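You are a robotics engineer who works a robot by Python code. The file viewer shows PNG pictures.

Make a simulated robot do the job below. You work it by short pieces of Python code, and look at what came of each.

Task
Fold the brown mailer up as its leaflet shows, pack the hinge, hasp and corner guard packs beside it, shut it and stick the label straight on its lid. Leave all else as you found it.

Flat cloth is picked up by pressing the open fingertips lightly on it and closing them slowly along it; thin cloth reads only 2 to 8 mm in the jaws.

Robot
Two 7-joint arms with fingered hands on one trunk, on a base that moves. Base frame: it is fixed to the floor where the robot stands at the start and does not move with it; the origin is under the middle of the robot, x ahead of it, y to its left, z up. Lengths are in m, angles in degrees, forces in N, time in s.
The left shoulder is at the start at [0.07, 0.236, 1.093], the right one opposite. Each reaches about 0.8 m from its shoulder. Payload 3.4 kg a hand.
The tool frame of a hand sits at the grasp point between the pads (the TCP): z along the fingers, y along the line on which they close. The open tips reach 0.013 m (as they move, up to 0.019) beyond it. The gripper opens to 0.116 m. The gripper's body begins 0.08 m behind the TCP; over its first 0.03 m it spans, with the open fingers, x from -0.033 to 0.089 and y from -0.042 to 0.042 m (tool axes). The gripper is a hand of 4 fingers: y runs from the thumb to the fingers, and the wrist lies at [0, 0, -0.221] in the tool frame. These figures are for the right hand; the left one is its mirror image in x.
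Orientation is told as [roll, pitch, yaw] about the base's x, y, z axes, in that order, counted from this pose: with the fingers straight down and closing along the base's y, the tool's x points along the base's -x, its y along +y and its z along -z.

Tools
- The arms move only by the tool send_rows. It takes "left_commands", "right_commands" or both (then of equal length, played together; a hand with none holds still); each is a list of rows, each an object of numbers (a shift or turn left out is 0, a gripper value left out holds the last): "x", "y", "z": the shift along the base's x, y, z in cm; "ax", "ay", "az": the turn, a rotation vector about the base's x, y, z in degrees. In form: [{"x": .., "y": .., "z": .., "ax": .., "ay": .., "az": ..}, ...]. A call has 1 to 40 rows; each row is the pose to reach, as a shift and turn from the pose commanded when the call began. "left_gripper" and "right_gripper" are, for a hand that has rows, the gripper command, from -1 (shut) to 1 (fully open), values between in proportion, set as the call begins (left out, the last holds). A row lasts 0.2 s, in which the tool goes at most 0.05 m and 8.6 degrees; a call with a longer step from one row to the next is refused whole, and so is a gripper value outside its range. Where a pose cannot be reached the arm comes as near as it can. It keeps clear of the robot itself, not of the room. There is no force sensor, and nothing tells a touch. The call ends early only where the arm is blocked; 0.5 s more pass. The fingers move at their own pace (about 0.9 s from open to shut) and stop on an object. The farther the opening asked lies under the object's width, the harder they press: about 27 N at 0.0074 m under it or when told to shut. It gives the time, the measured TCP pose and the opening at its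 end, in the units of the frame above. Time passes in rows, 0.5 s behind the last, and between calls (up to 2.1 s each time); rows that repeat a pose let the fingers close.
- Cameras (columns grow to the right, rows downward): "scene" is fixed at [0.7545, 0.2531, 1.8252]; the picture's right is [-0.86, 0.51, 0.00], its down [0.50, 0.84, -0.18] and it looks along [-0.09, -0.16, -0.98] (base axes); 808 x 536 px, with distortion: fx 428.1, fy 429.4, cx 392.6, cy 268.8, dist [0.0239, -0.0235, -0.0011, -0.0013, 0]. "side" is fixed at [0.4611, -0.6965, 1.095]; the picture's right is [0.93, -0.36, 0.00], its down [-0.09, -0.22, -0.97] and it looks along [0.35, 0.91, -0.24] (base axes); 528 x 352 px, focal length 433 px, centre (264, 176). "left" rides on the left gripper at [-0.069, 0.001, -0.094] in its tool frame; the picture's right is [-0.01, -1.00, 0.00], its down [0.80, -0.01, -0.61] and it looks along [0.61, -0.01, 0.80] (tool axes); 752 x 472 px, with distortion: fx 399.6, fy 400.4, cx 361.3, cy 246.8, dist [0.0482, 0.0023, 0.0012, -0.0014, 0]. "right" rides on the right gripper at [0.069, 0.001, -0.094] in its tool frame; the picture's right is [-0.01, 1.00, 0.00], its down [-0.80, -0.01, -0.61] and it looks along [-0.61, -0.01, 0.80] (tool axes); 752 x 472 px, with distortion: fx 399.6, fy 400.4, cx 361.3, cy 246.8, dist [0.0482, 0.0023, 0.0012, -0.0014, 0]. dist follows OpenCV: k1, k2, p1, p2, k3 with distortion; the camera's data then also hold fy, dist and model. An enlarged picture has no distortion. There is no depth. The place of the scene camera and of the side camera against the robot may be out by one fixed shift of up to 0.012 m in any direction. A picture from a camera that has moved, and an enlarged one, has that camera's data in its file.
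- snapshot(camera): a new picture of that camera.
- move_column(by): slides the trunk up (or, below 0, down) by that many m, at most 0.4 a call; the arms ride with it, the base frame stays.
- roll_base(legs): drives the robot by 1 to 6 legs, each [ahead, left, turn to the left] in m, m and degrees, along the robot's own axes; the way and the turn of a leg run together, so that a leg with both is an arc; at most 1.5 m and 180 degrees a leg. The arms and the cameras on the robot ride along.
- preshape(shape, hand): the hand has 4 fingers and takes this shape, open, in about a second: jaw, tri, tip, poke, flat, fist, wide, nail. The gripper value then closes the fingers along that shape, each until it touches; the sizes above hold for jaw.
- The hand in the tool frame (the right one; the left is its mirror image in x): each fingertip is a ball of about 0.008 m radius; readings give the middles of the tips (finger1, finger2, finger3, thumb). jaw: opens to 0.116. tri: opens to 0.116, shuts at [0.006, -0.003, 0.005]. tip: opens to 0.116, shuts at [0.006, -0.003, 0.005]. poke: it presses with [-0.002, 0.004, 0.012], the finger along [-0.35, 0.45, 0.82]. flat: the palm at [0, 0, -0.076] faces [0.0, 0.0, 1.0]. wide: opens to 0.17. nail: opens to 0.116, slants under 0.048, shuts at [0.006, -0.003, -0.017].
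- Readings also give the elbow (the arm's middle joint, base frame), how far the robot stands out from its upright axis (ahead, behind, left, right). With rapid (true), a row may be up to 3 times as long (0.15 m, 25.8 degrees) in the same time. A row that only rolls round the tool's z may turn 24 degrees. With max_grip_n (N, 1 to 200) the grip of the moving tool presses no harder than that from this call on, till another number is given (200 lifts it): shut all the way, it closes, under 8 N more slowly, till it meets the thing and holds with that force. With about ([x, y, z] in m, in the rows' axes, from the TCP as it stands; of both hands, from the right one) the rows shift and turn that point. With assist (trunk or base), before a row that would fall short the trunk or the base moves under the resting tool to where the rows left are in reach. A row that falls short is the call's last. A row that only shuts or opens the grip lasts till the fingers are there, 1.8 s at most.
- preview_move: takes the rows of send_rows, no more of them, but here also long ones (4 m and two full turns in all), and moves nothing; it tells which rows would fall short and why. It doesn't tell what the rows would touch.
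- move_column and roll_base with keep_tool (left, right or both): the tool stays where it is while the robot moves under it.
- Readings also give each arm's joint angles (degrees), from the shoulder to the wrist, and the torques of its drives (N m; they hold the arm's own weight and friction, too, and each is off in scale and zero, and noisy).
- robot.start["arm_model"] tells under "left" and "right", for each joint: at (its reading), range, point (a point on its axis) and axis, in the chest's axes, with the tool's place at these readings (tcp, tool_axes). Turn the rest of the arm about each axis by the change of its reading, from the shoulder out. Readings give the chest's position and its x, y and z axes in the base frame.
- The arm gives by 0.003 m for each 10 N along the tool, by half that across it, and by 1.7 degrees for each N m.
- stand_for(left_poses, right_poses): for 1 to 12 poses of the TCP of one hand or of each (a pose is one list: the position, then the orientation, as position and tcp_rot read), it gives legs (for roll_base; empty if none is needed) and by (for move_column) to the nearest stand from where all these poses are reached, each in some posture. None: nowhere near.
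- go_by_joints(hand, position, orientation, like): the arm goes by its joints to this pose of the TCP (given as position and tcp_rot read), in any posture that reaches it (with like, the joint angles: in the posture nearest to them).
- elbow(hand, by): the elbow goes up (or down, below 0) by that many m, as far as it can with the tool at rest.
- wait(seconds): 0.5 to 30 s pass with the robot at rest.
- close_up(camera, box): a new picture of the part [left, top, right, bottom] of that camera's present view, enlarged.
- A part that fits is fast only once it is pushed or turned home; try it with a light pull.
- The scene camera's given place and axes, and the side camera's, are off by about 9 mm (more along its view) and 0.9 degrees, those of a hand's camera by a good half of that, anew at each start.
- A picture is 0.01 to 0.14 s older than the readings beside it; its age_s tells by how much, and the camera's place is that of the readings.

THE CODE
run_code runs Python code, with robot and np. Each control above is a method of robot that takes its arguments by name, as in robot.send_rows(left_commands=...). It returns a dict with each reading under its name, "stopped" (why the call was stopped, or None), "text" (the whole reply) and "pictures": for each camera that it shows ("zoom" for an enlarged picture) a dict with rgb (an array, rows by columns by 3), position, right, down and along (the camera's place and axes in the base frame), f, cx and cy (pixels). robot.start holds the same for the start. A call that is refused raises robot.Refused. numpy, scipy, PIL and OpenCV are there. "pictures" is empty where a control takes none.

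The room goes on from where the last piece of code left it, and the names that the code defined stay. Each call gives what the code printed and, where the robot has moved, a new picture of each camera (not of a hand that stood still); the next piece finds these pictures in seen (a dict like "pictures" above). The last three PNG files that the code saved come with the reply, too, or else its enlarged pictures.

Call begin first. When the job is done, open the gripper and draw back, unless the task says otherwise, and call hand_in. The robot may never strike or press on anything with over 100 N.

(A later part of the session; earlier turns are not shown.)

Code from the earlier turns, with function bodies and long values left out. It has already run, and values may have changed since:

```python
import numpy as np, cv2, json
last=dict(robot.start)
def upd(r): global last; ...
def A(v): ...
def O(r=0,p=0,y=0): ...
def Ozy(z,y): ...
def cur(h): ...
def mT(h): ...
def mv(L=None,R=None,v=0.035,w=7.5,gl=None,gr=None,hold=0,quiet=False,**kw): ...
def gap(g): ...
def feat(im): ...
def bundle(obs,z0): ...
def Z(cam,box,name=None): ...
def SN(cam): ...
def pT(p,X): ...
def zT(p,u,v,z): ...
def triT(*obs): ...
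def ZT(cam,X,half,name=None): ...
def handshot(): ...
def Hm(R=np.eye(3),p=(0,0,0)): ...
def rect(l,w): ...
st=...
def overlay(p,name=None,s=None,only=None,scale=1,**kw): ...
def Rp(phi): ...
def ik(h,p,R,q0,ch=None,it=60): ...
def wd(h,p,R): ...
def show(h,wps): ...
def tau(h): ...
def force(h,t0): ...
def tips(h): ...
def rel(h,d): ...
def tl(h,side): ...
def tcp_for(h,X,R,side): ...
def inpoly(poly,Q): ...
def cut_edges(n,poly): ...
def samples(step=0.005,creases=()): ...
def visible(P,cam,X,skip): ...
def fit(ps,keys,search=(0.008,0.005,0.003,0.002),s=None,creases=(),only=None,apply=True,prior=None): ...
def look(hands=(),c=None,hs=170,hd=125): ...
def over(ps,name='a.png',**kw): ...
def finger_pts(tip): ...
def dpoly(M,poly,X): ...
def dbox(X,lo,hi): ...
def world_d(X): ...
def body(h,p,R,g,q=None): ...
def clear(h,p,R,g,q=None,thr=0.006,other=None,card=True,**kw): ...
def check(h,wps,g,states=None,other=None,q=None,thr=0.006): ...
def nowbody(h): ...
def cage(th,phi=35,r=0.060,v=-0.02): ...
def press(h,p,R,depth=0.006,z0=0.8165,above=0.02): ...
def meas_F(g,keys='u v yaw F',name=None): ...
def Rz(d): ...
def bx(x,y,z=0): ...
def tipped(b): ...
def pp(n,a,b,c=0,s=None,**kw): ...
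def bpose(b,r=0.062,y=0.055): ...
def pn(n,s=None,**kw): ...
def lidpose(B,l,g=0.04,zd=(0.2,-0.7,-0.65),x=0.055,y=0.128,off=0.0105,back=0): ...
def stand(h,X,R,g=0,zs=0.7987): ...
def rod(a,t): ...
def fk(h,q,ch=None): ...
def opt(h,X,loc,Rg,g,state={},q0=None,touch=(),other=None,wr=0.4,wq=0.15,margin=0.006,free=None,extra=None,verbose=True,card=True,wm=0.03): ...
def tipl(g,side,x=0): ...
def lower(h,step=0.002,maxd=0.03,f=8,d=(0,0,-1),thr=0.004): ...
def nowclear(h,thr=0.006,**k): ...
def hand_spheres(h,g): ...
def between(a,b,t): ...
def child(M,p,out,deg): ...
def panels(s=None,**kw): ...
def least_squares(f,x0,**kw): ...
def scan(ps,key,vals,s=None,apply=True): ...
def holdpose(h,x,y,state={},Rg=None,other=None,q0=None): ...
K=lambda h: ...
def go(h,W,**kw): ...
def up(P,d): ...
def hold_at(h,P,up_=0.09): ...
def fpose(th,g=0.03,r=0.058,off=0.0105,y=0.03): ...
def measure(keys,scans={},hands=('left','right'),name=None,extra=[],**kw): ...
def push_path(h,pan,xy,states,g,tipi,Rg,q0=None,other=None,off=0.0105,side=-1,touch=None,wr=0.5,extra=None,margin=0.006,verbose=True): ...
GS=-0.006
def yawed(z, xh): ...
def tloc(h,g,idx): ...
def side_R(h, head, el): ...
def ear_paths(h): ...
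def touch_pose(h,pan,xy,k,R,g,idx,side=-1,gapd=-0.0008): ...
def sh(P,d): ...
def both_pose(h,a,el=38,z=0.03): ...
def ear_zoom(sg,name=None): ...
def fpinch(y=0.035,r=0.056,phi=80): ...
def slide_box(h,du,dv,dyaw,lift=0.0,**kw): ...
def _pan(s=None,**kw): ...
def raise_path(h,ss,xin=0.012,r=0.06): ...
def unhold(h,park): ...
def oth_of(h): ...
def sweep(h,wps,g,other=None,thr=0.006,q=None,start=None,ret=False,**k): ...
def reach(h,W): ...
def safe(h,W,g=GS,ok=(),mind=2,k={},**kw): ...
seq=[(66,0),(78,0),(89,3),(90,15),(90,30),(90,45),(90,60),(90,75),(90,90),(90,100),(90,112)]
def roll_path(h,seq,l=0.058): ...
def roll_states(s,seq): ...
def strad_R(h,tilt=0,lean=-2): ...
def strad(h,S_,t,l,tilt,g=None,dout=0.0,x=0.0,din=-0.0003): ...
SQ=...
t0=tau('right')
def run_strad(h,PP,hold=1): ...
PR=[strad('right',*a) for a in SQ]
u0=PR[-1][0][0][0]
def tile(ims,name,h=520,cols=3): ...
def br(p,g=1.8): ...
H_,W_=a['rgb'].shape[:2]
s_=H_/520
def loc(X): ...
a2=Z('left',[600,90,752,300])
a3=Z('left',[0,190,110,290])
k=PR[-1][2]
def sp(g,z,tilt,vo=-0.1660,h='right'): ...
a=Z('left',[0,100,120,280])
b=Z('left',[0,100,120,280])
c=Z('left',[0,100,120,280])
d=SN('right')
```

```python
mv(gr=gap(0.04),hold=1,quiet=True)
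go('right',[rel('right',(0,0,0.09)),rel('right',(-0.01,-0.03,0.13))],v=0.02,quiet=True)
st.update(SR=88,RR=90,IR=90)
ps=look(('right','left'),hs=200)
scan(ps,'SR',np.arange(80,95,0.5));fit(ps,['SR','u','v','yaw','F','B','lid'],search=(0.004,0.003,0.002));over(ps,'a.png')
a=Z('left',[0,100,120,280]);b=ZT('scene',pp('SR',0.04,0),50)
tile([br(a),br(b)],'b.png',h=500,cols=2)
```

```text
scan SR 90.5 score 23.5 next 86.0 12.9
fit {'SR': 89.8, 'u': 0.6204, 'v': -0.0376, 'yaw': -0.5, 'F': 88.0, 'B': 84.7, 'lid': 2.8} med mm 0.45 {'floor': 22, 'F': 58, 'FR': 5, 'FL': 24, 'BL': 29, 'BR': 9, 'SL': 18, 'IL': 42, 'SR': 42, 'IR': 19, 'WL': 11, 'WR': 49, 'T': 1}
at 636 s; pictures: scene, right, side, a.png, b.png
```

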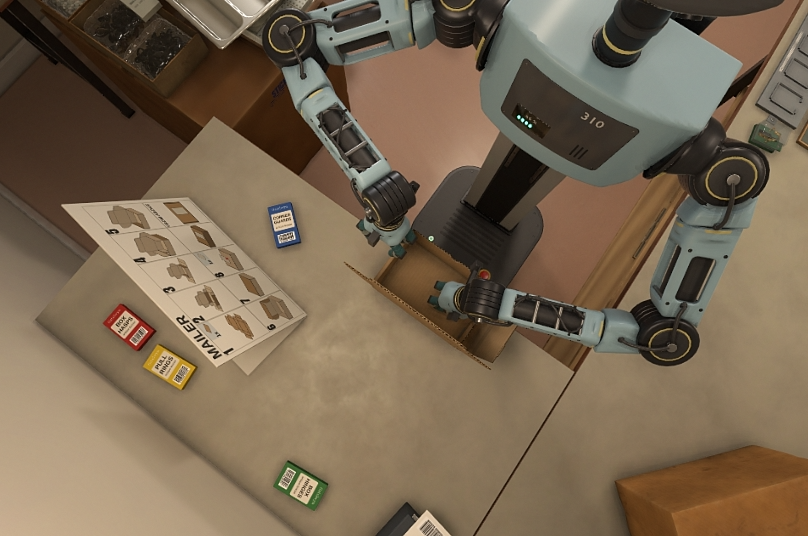

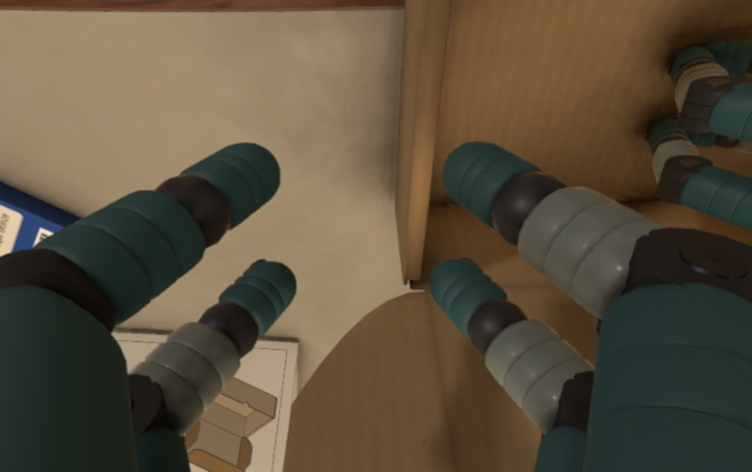

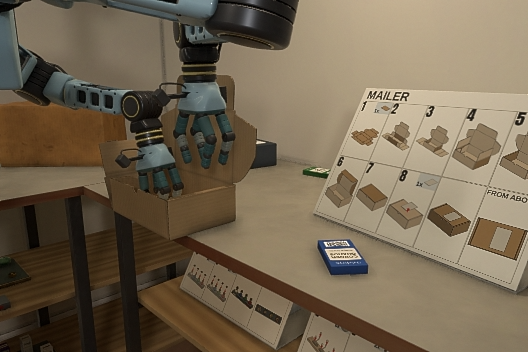

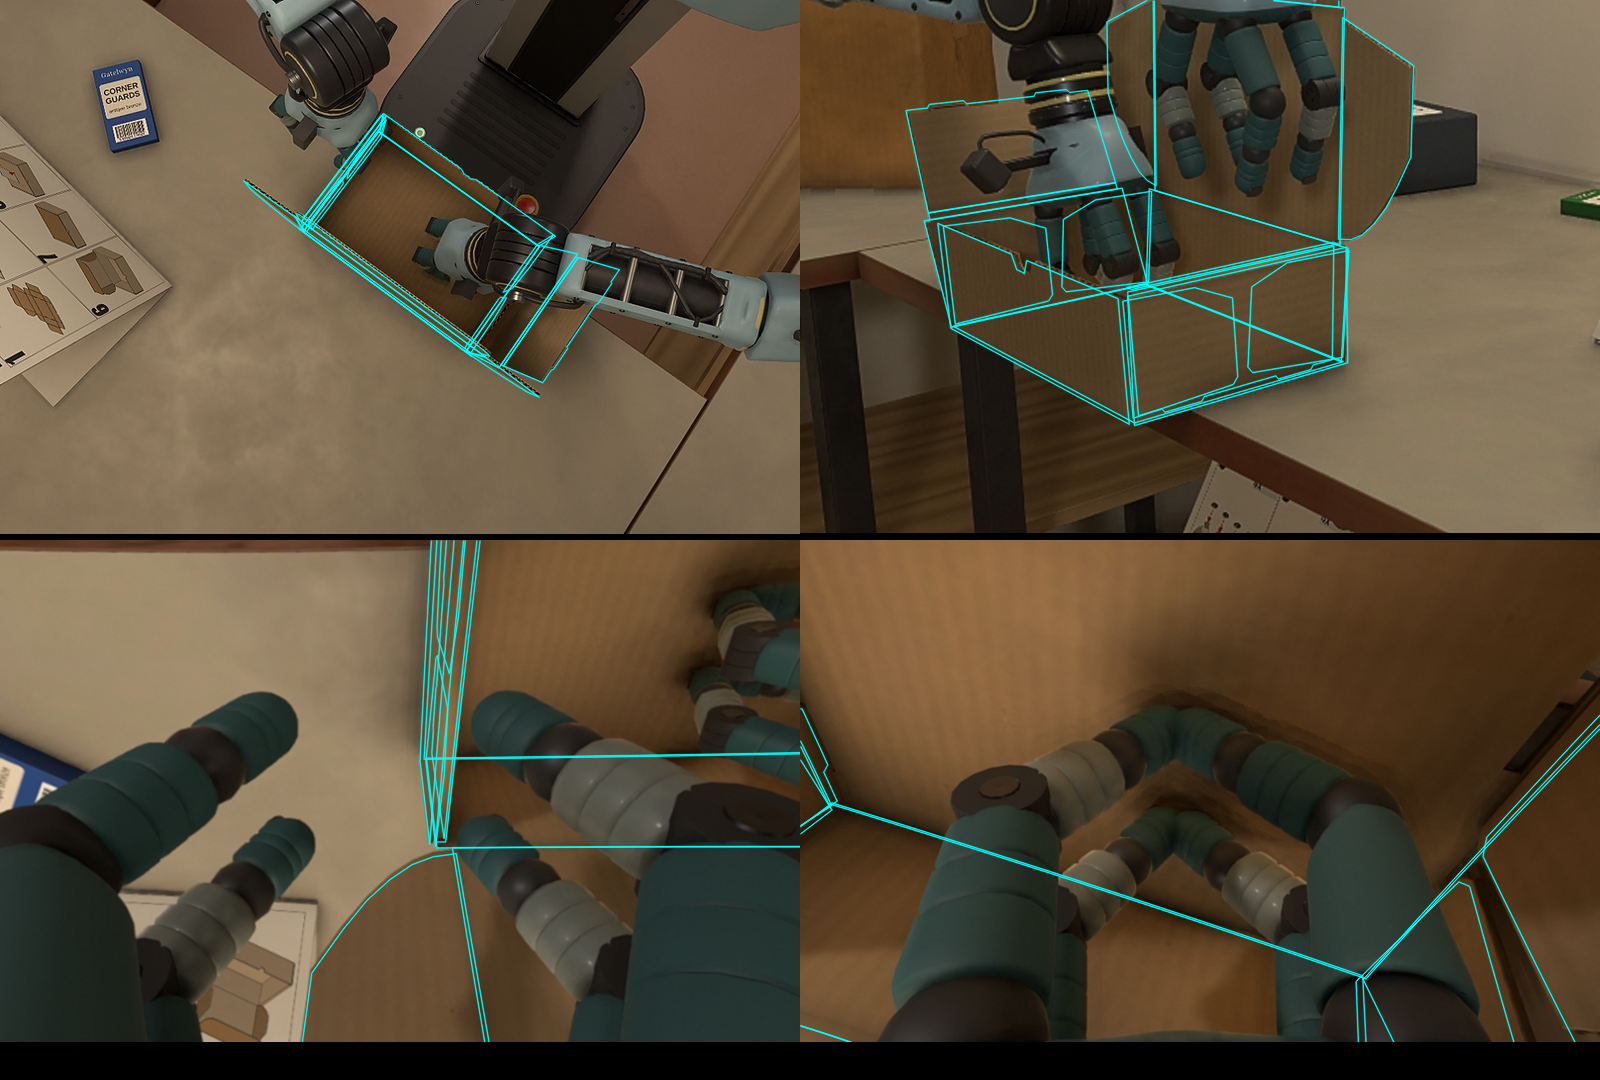

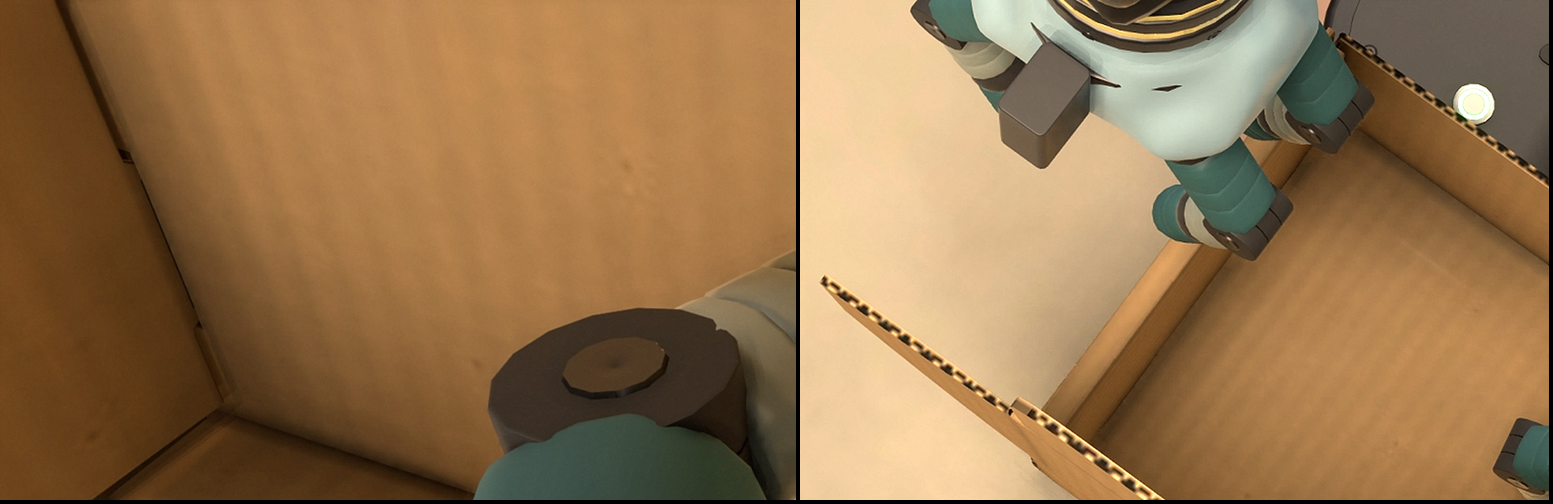

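```python
WL_=roll_path('left',seq);KL=roll_states('L',seq)
Hr,qHr=holdpose('right',0.005,-0.03,Rg=Ozy((0.1,0.22,-0.95),(0,1,0.2)))
Rd=O(0,0,180)
WA=[rel('left',(0.003,0,0.03)),rel('left',(-0.003,0,0.10)),rel('left',(-0.02,0.0,0.18)),(A([0.60,0.20,1.0]),side_R('left',-90,70)),(A([0.60,0.235,0.95]),side_R('left',-90,35)),sh(WL_[0],(0,0.03,0.005))]
q=check('left',WA,GS,other=oth_of('left'))
sweep('left',WA,GS,oth_of('left'))
ob=body('right',Hr[0],Hr[1],GS,qHr)
check('left',WL_,GS,KL,other=ob,q=q)
print(reach('left',WA+WL_))
```

```text
r [ 0.625 -0.069  0.815] z [ 0.08  0.29 -0.95] y [-0.    0.96  0.29] [ 55  36 -88 104  59 -62 -19] c7 miss 0 ['nail3-table:-2', 'nail3-floor:-3']
0 [ 0.628 -0.005  0.835] d 0.406 [ 53  31 -81 103  60 -72 -11]  []
1 [ 0.622 -0.005  0.905] d 0.375 [ 58  33 -77 111  65 -80  -7]  []
2 [ 0.605 -0.005  0.985] d 0.344 [ 64  34 -71 119  74 -89  -1]  []
3 [0.6 0.2 1. ] d 0.318 [ 55  79 -58 125  98 -78 -47]  []
4 [0.6   0.235 0.95 ] d 0.406 [  39   86  -65  103  142  -63 -101]  []
5 [0.622 0.187 0.925] d 0.457 [  33   70  -66   87  158  -67 -121]  ['wrist-carton:33']
sweep left [(1.0, 'nail3-table wp0'), (-3.0, 'nail3-floor wp0'), (32.0, 'wrist-carton wp5')]
0 [0.622 0.157 0.92 ] d 0.448 [  33   68  -66   90  157  -62 -120]  ['nail1-IL:-1']
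1 [0.622 0.131 0.933] d 0.418 [  37   70  -68   99  150  -54 -111]  ['nail1-IL:-1']
2 [0.621 0.101 0.94 ] d 0.39 [ 42  70 -71 107 139 -47 -98]  ['nail0-IL:-1']
3 [0.621 0.085 0.942] d 0.367 [ 50  70 -75 113 123 -43 -79]  ['nail0-IL:-1']
4 [0.621 0.068 0.941] d 0.348 [ 58  66 -80 118 104 -45 -57]  ['nail0-IL:-1']
5 [0.621 0.052 0.935] d 0.341 [ 63  60 -83 120  90 -50 -41]  ['nail0-IL:-1']
6 [0.621 0.038 0.925] d 0.342 [ 66  53 -86 119  80 -57 -28]  ['nail0-IL:-1']
7 [0.621 0.027 0.912] d 0.349 [ 68  47 -88 118  74 -63 -21]  ['nail3-IL:-1']
8 [0.621 0.02  0.897] d 0.361 [ 69  41 -91 115  70 -68 -16]  ['nail3-IL:-1']
9 [0.621 0.017 0.886] d 0.368 [ 69  38 -92 113  68 -70 -14]  ['nail3-IL:-1', 'prox0-other:32']
10 [0.621 0.017 0.874] d 0.377 [ 69  35 -94 111  66 -72 -13]  ['nail3-IL:-1', 'prox0-other:28']
True
at 636 s; pictures: scene, side
```

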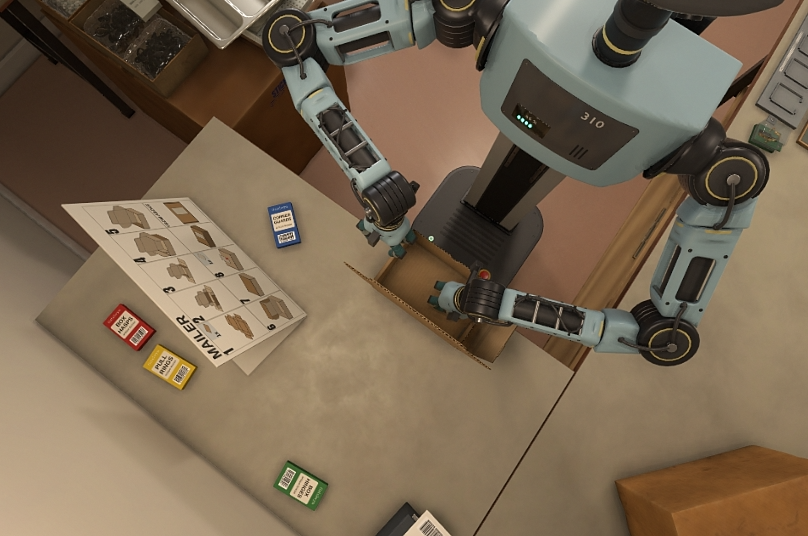

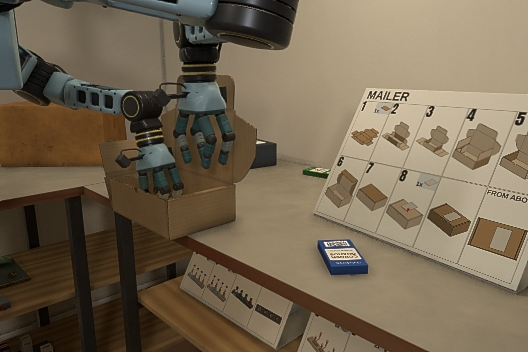

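```python
go('left',WA[:1],v=0.01,quiet=True);go('left',WA[1:5],quiet=True)
hold_at('right',Hr,up_=0.11)
ps=measure(['u','v','yaw','SL','F','B','lid'],name='a.png')
```

```text
0 [ 0.625 -0.069  0.925] d 0.354 [ 65  40 -82 116  70 -74 -14]  []
1 [ 0.625 -0.069  0.823] d 0.394 [ 56  37 -89 106  60 -62 -18]  ['nail3-floor:3']
lowered 4 at [ 0.624  -0.0719  0.8154] lag 5.3 F [-0.7 -3.4 15.5]
fit {'u': 0.6203, 'v': -0.0373, 'yaw': -0.4, 'SL': 67.3, 'F': 89.7, 'B': 85.7, 'lid': 0.9} med mm 0.42 {'floor': 27, 'F': 60, 'FL': 46, 'BL': 34, 'SL': 30, 'IL': 113, 'SR': 31, 'IR': 2, 'FR': 4, 'WL': 23, 'WR': 68, 'BR': 2, 'T': 22}
at 649 s; pictures: scene, right, left, side, a.png
```

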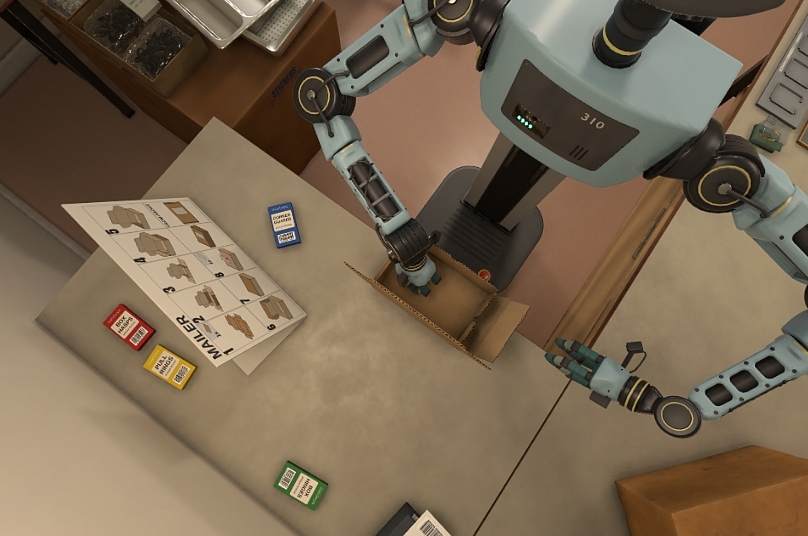

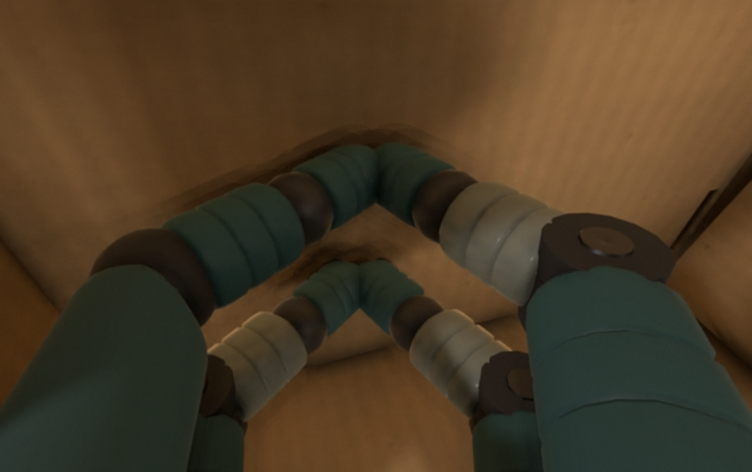

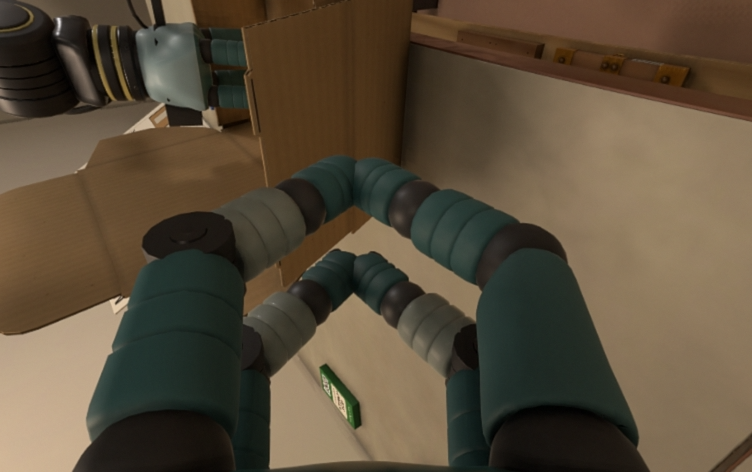

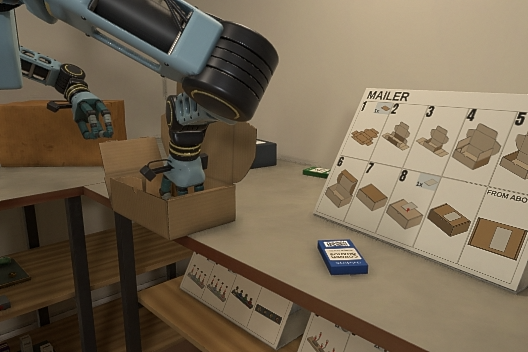

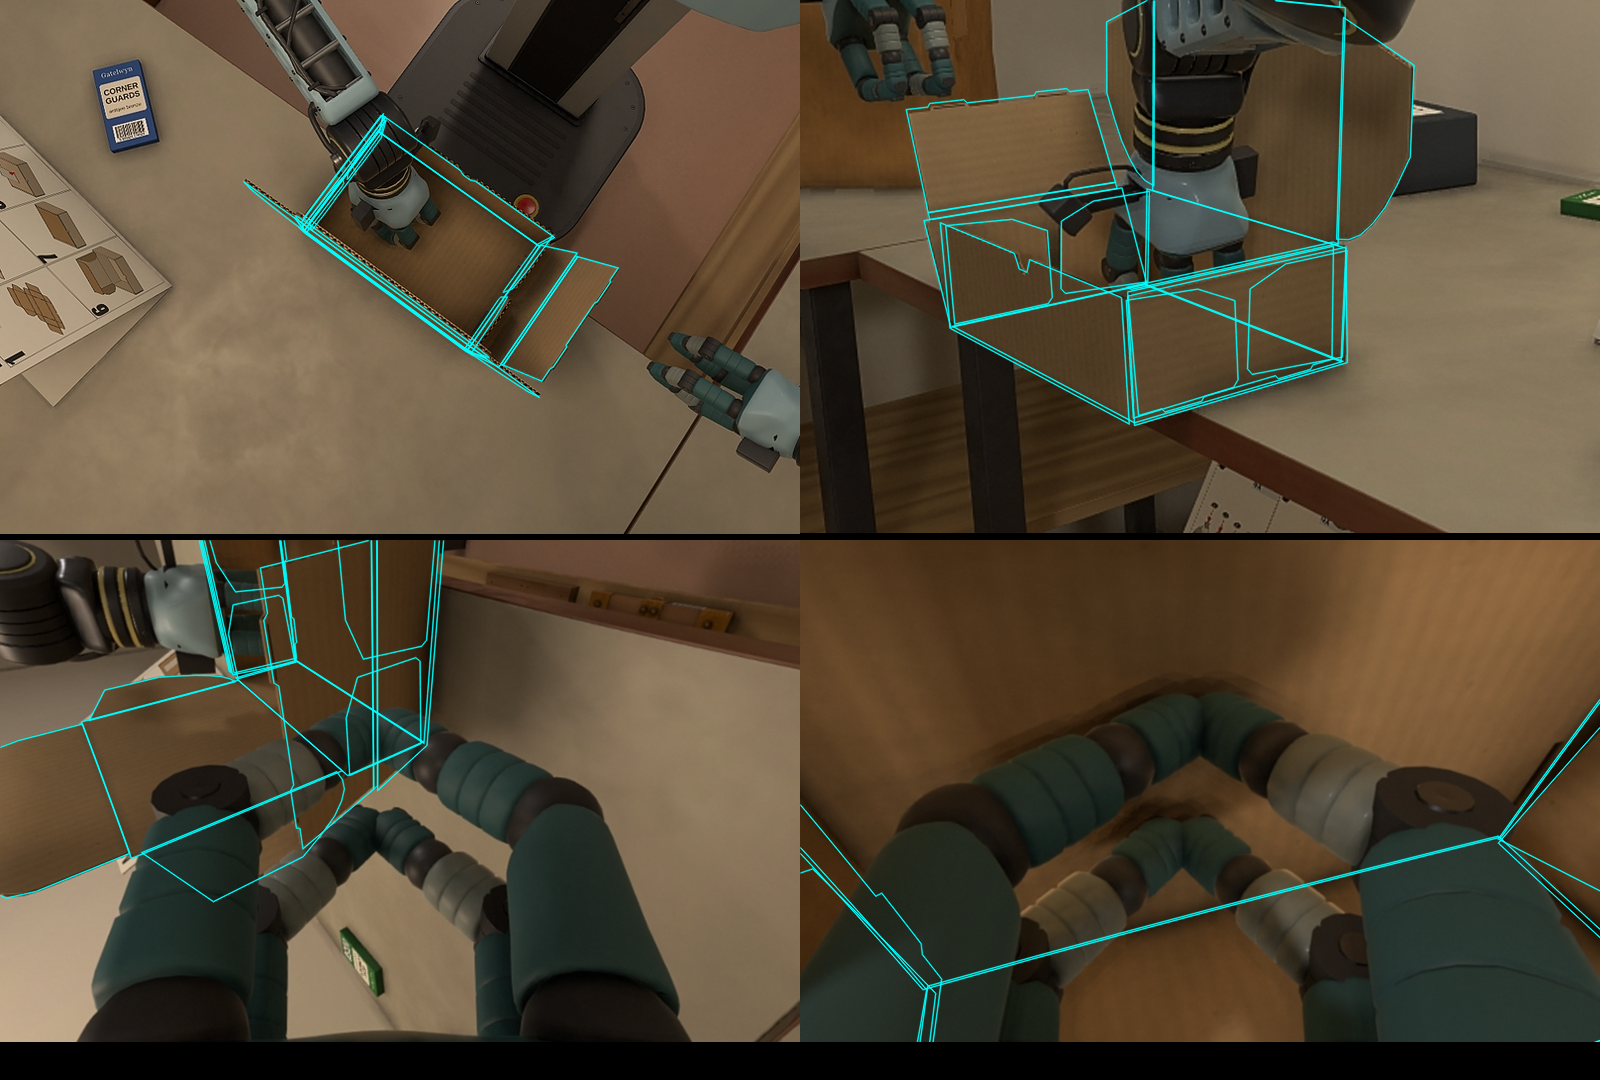

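```python
mv(R=rel('right',(0,0,-0.003)),quiet=True)
WL_=roll_path('left',seq)
go('left',[sh(WL_[0],(0,0.03,0.005))],v=0.02,quiet=True,max_grip_n=12);t0=tau('left')
go('left',WL_[:6],v=0.008,w=3,hold=1);print(force('left',t0).round(1))
st.update(KL[5]);ps=look(('left','right'),hs=200);over(ps,'a.png')
```

```text
left p [0.6191 0.0521 0.936 ] rpy [ 36.2   4.1 179.6] err mm [-1.5 -0.1  1. ] deg 0.3 gap 0.0001 q [55.0, 60.1, -74.2, 121.0, 86.4, -53.6, -39.3]
[-3.7  9.3  4.8]
at 656 s; pictures: scene, left, side, a.png
```

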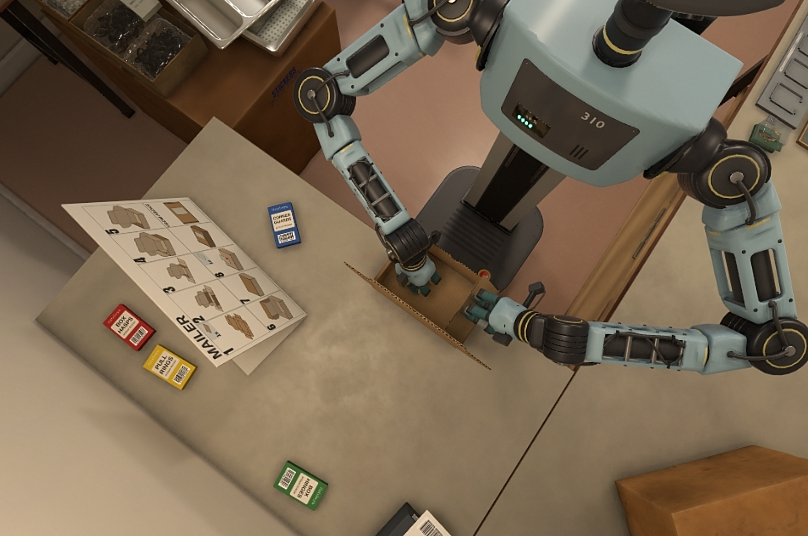

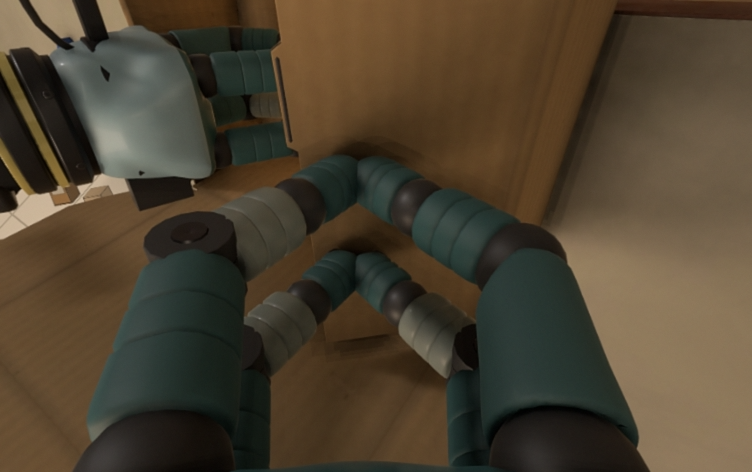

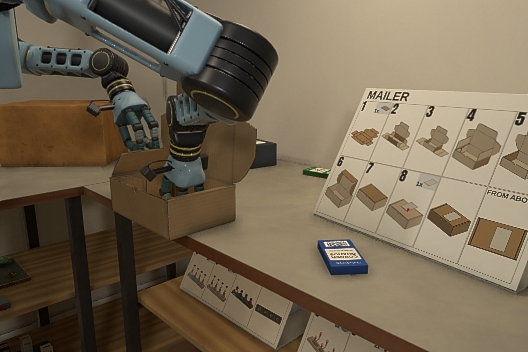

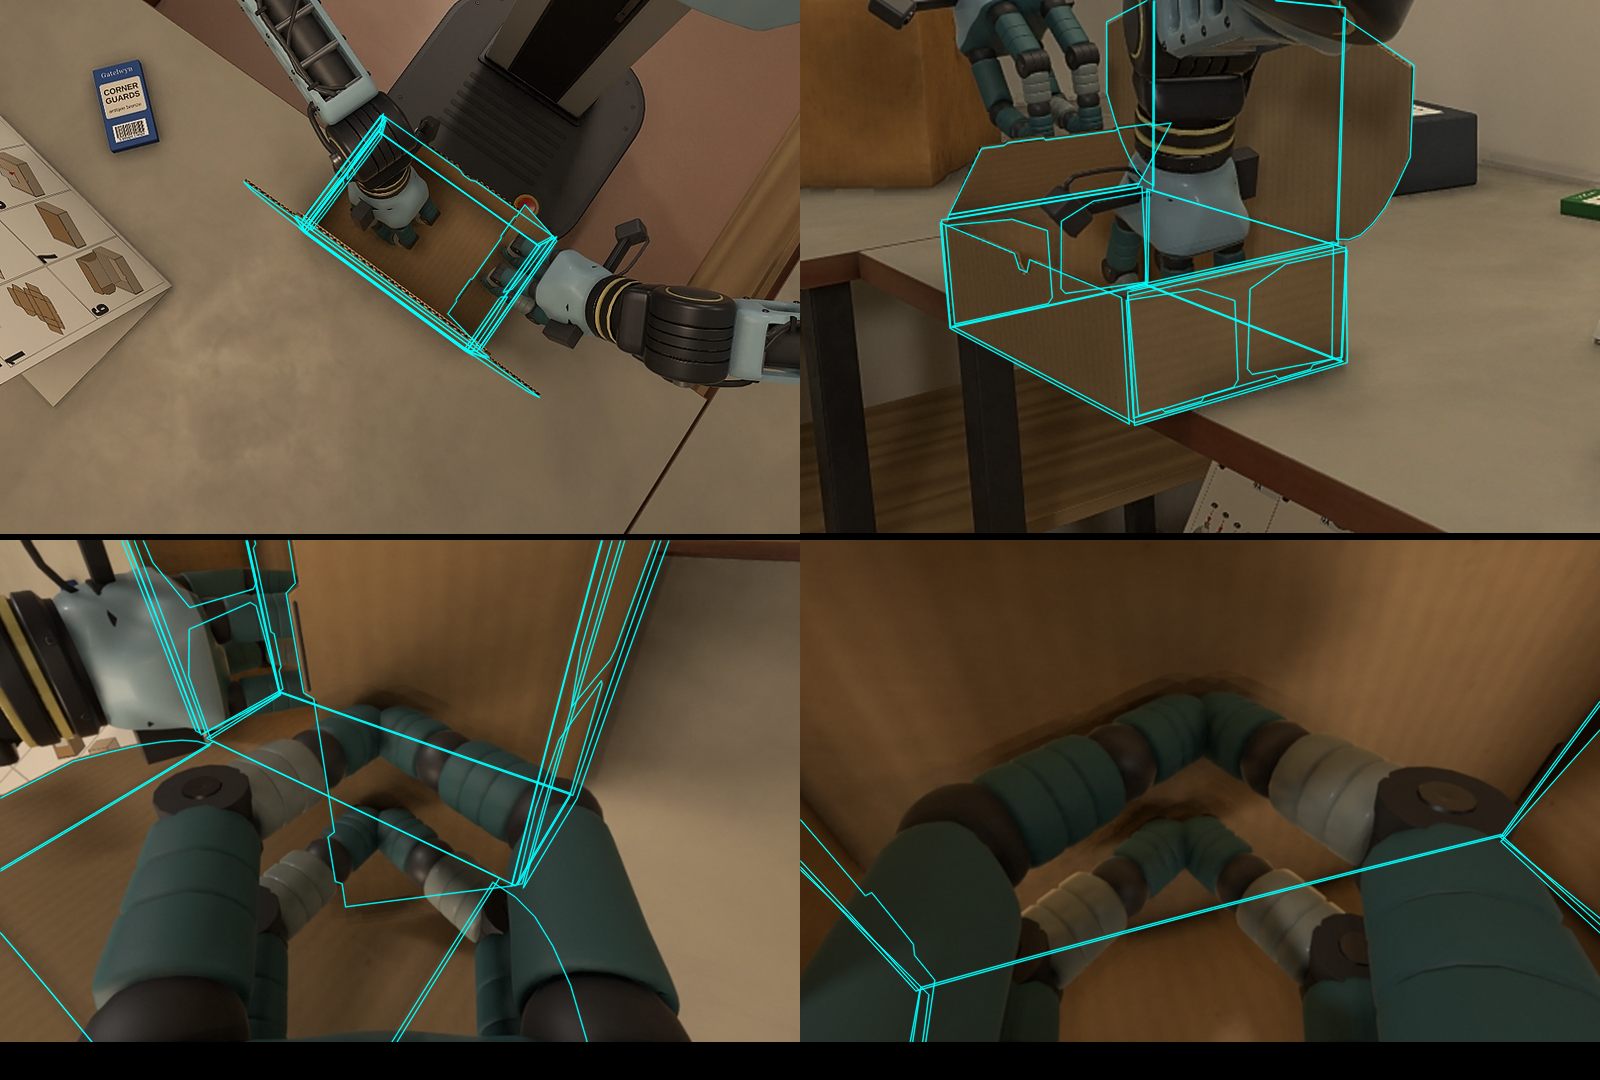

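```python
go('left',WL_[6:9],v=0.006,w=3,hold=1);ta=tau('left')
go('left',WL_[9:],v=0.004,w=3,hold=1);print(force('left',ta).round(1))
upd(robot.wait(seconds=12))
st.update(KL[-1]);ps=look(('left','right'),hs=200);fit(ps,['u','v','yaw','SL','IL'],search=(0.004,0.003,0.002));over(ps,'a.png')
```

```text
left p [0.6193 0.0197 0.8989] rpy [ 15.    4.  179.5] err mm [-1.  -0.4  1.7] deg 0.1 gap 0.0001 q [61.7, 40.6, -82.5, 115.9, 66.6, -73.6, -17.1]
left p [0.6193 0.0172 0.8744] rpy [  8.8   4.1 179.3] err mm [-1.  -0.1  0.7] deg 0.3 gap 0.0001 q [63.2, 35.1, -87.2, 111.9, 63.1, -76.9, -13.6]
[-0.2 -1.1 -0.1]
fit {'u': 0.6201, 'v': -0.0373, 'yaw': -0.4, 'SL': 91.1, 'IL': 22.3} med mm 0.50 {'floor': 9, 'F': 60, 'BL': 9, 'SL': 21, 'IL': 40, 'SR': 30, 'IR': 9, 'FR': 6, 'BR': 1, 'WL': 2, 'WR': 34}
at 672 s; pictures: scene, left, side, a.png
```

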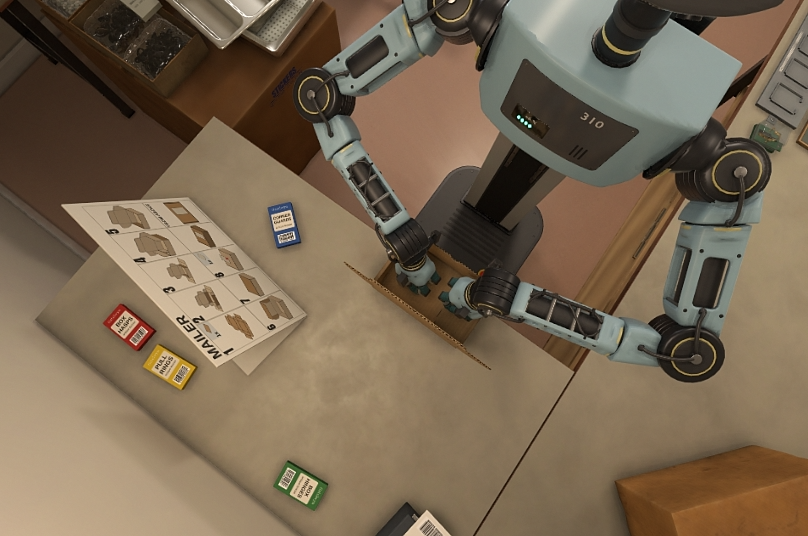

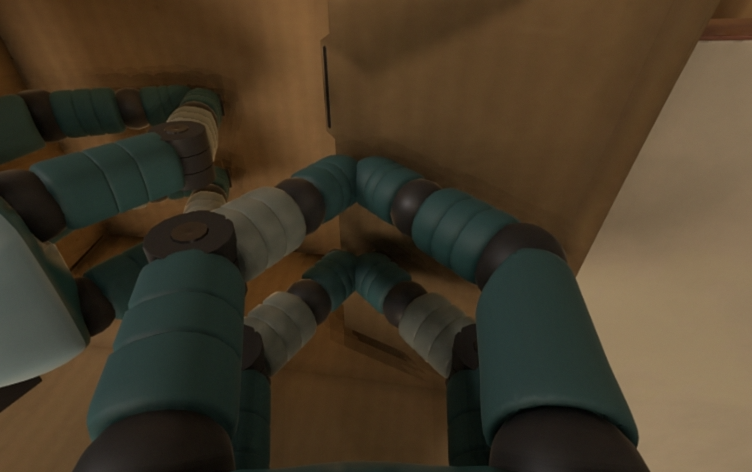

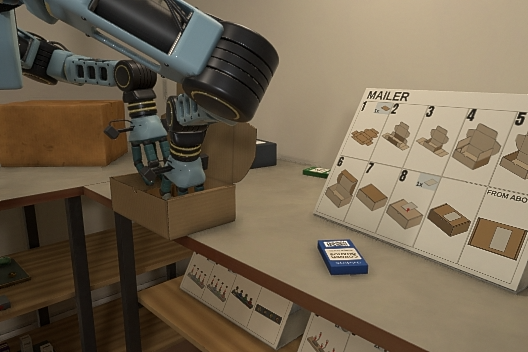

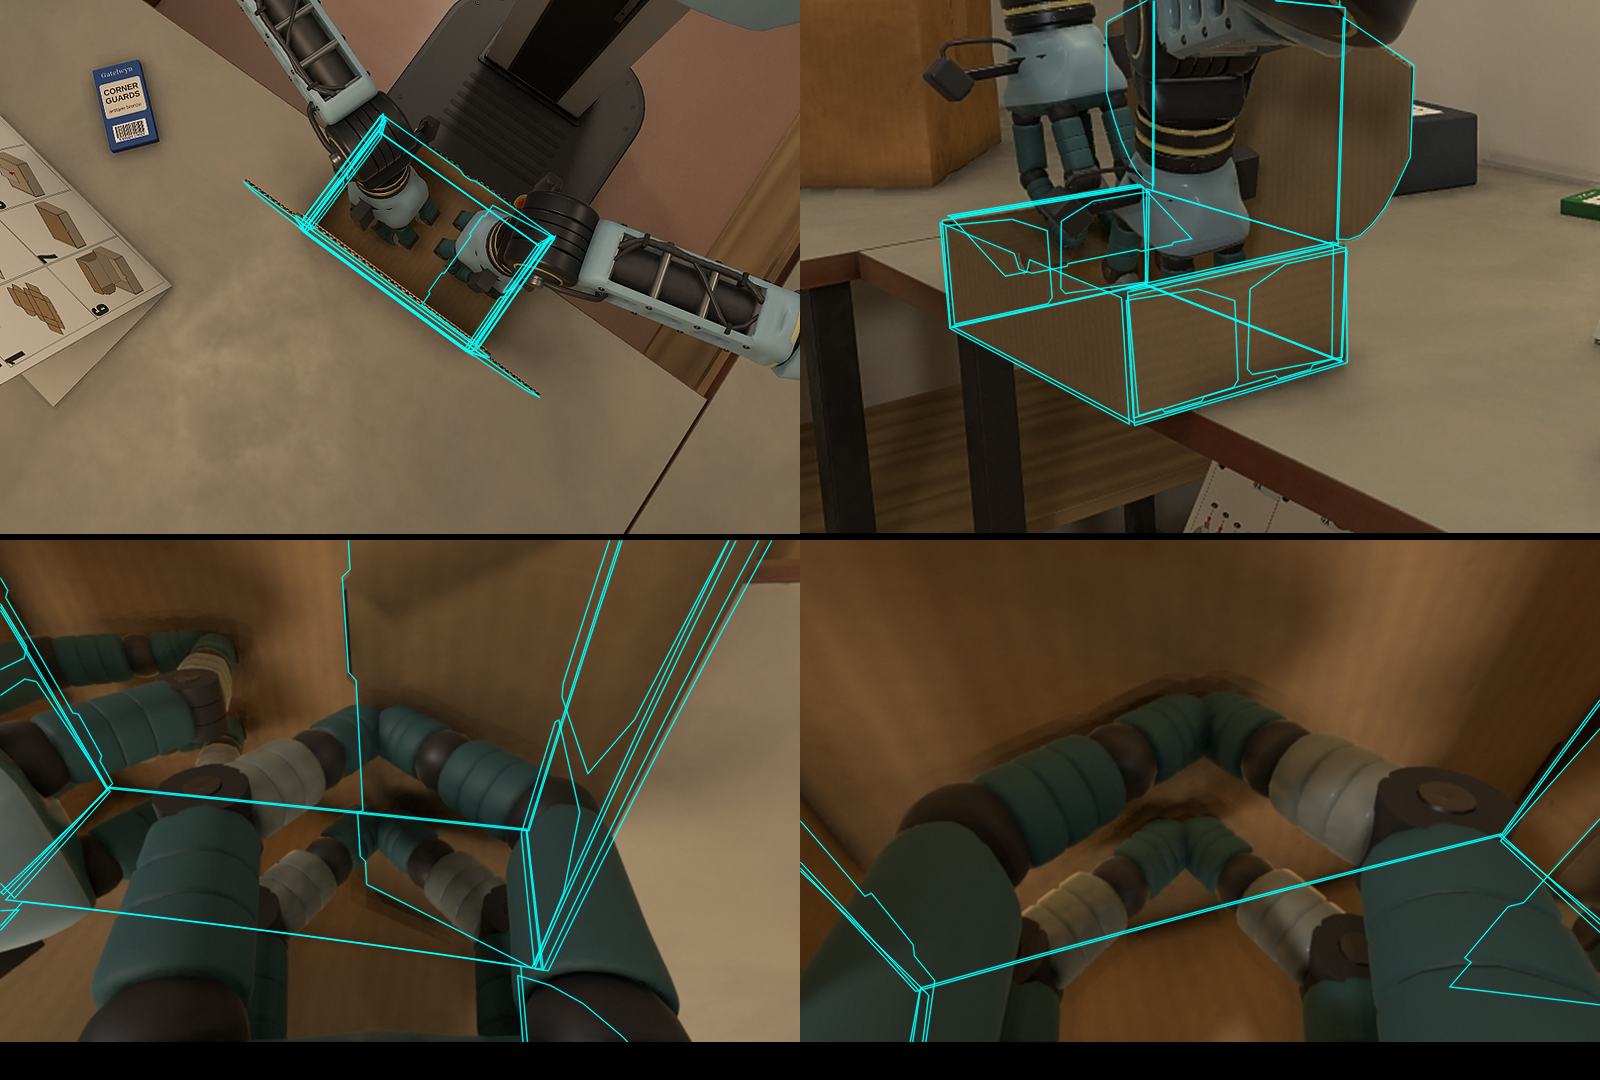

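```python
PL=[strad('left',*a) for a in SQ]
for a,(P,g,k,d) in zip(SQ,PL):
    q,e=ik('left',P[0],P[1],last['left_joint angles'])
    print(a[:2],P[0].round(4),'g %.4f dS %.1f'%(g,d*1000),q.round(0),'%.4f'%e,clear('left',P[0],P[1],g,q,0.003,oth_of('left'),**k))
go('left',[WL_[i] for i in (9,8,7,6,5)],v=0.012,quiet=True)
go('left',[rel('left',(0,0.01,0.02)),sh(PL[0][0],(0,0.02,0.035))],v=0.02,quiet=True,max_grip_n=15)
mv(gl=gap(0.085),hold=3)
st['IL']=0;st['RL']=78;st['SL']=74
ps=look(('left',),hs=200)
scan(ps,'SL',np.arange(60,92,1.0));scan(ps,'RL',np.arange(40,95,1.0));fit(ps,['SL','RL','u','v','yaw'],search=(0.004,0.003,0.002));over(ps,'a.png')
```

```text
(73, 76) [0.6212 0.1091 0.9156] g 0.0850 dS 51.5 [ 66.  53. -83. 119.  73. -78. -25.] 0.0000 ['nail0-IL:-1']
(82, 78) [0.621  0.0869 0.9089] g 0.0800 dS 35.8 [ 66.  49. -84. 118.  72. -79. -22.] 0.0000 ['nail0-IL:-1']
(90, 80) [0.6209 0.0682 0.8997] g 0.0750 dS 22.4 [ 65.  45. -85. 116.  70. -78. -20.] 0.0000 ['nail0-IL:-1']
(90, 90) [0.6208 0.062  0.8906] g 0.0700 dS 12.4 [ 65.  42. -86. 114.  68. -80. -18.] 0.0000 ['nail0-IL:-1']
(90, 100) [0.6207 0.0573 0.8808] g 0.0640 dS 4.7 [ 65.  39. -87. 112.  66. -81. -17.] 0.0000 ['nail0-IL:-1']
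(90, 110) [0.6206 0.055  0.8713] g 0.0587 dS 0.0 [ 65.  37. -89. 111.  65. -82. -16.] 0.0000 ['tip2-SL:-0', 'nail0-IL:-1']
(90, 120) [0.6206 0.0562 0.8616] g 0.0560 dS 0.0 [ 64.  35. -90. 109.  64. -83. -15.] 0.0000 ['tip2-SL:-0', 'nail0-IL:-1', 'mid0-other:35']
(90, 130) [0.6206 0.0585 0.8511] g 0.0512 dS -0.0 [ 64.  35. -90. 108.  63. -81. -16.] 0.0000 ['tip2-SL:-1', 'nail0-IL:-1', 'prox0-other:33']
(90, 140) [0.6206 0.0617 0.8421] g 0.0449 dS -0.0 [ 63.  36. -91. 107.  62. -80. -16.] 0.0000 ['tip2-SL:-1', 'tip0-IL:-1', 'prox0-other:32']
(90, 150) [0.6206 0.0659 0.8364] g 0.0365 dS -0.0 [ 62.  36. -91. 107.  61. -79. -17.] 0.0000 ['tip2-SL:-1', 'tip0-IL:-1']
(90, 160) [0.6207 0.0701 0.8315] g 0.0281 dS 0.0 [ 62.  37. -92. 107.  61. -79. -17.] 0.0000 ['tip2-SL:-0', 'tip0-IL:-1']
(90, 170) [0.6207 0.0747 0.8283] g 0.0189 dS 0.0 [ 62.  38. -92. 107.  61. -78. -18.] 0.0001 ['tip2-SL:-0', 'tip0-IL:-1']
(90, 180) [0.6207 0.0794 0.8257] g 0.0095 dS 0.0 [ 61.  38. -92. 107.  61. -78. -18.] 0.0001 ['tip0-FL:2', 'tip1-BL:1', 'tip3-SL:-0', 'tip0-IL:-1']
left p [0.6196 0.1282 0.9518] rpy [  8.    2.  179.6] err mm [-1.5 -0.9  1.2] deg 0.0 gap 0.0841 q [66.7, 57.1, -76.4, 123.1, 77.8, -83.5, -26.3]
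scan SL 68.0 score 40.5 next 73.0 28.7
scan RL 79.0 score 34.9 next 85.0 23.9
fit {'SL': 67.8, 'RL': 81.0, 'u': 0.6205, 'v': -0.0364, 'yaw': -0.3} med mm 0.58 {'floor': 6, 'F': 50, 'BL': 8, 'SL': 23, 'IL': 104, 'SR': 31, 'IR': 5, 'FR': 4, 'FL': 18, 'WL': 41, 'WR': 33}
at 678 s; pictures: scene, left, side, a.png
```

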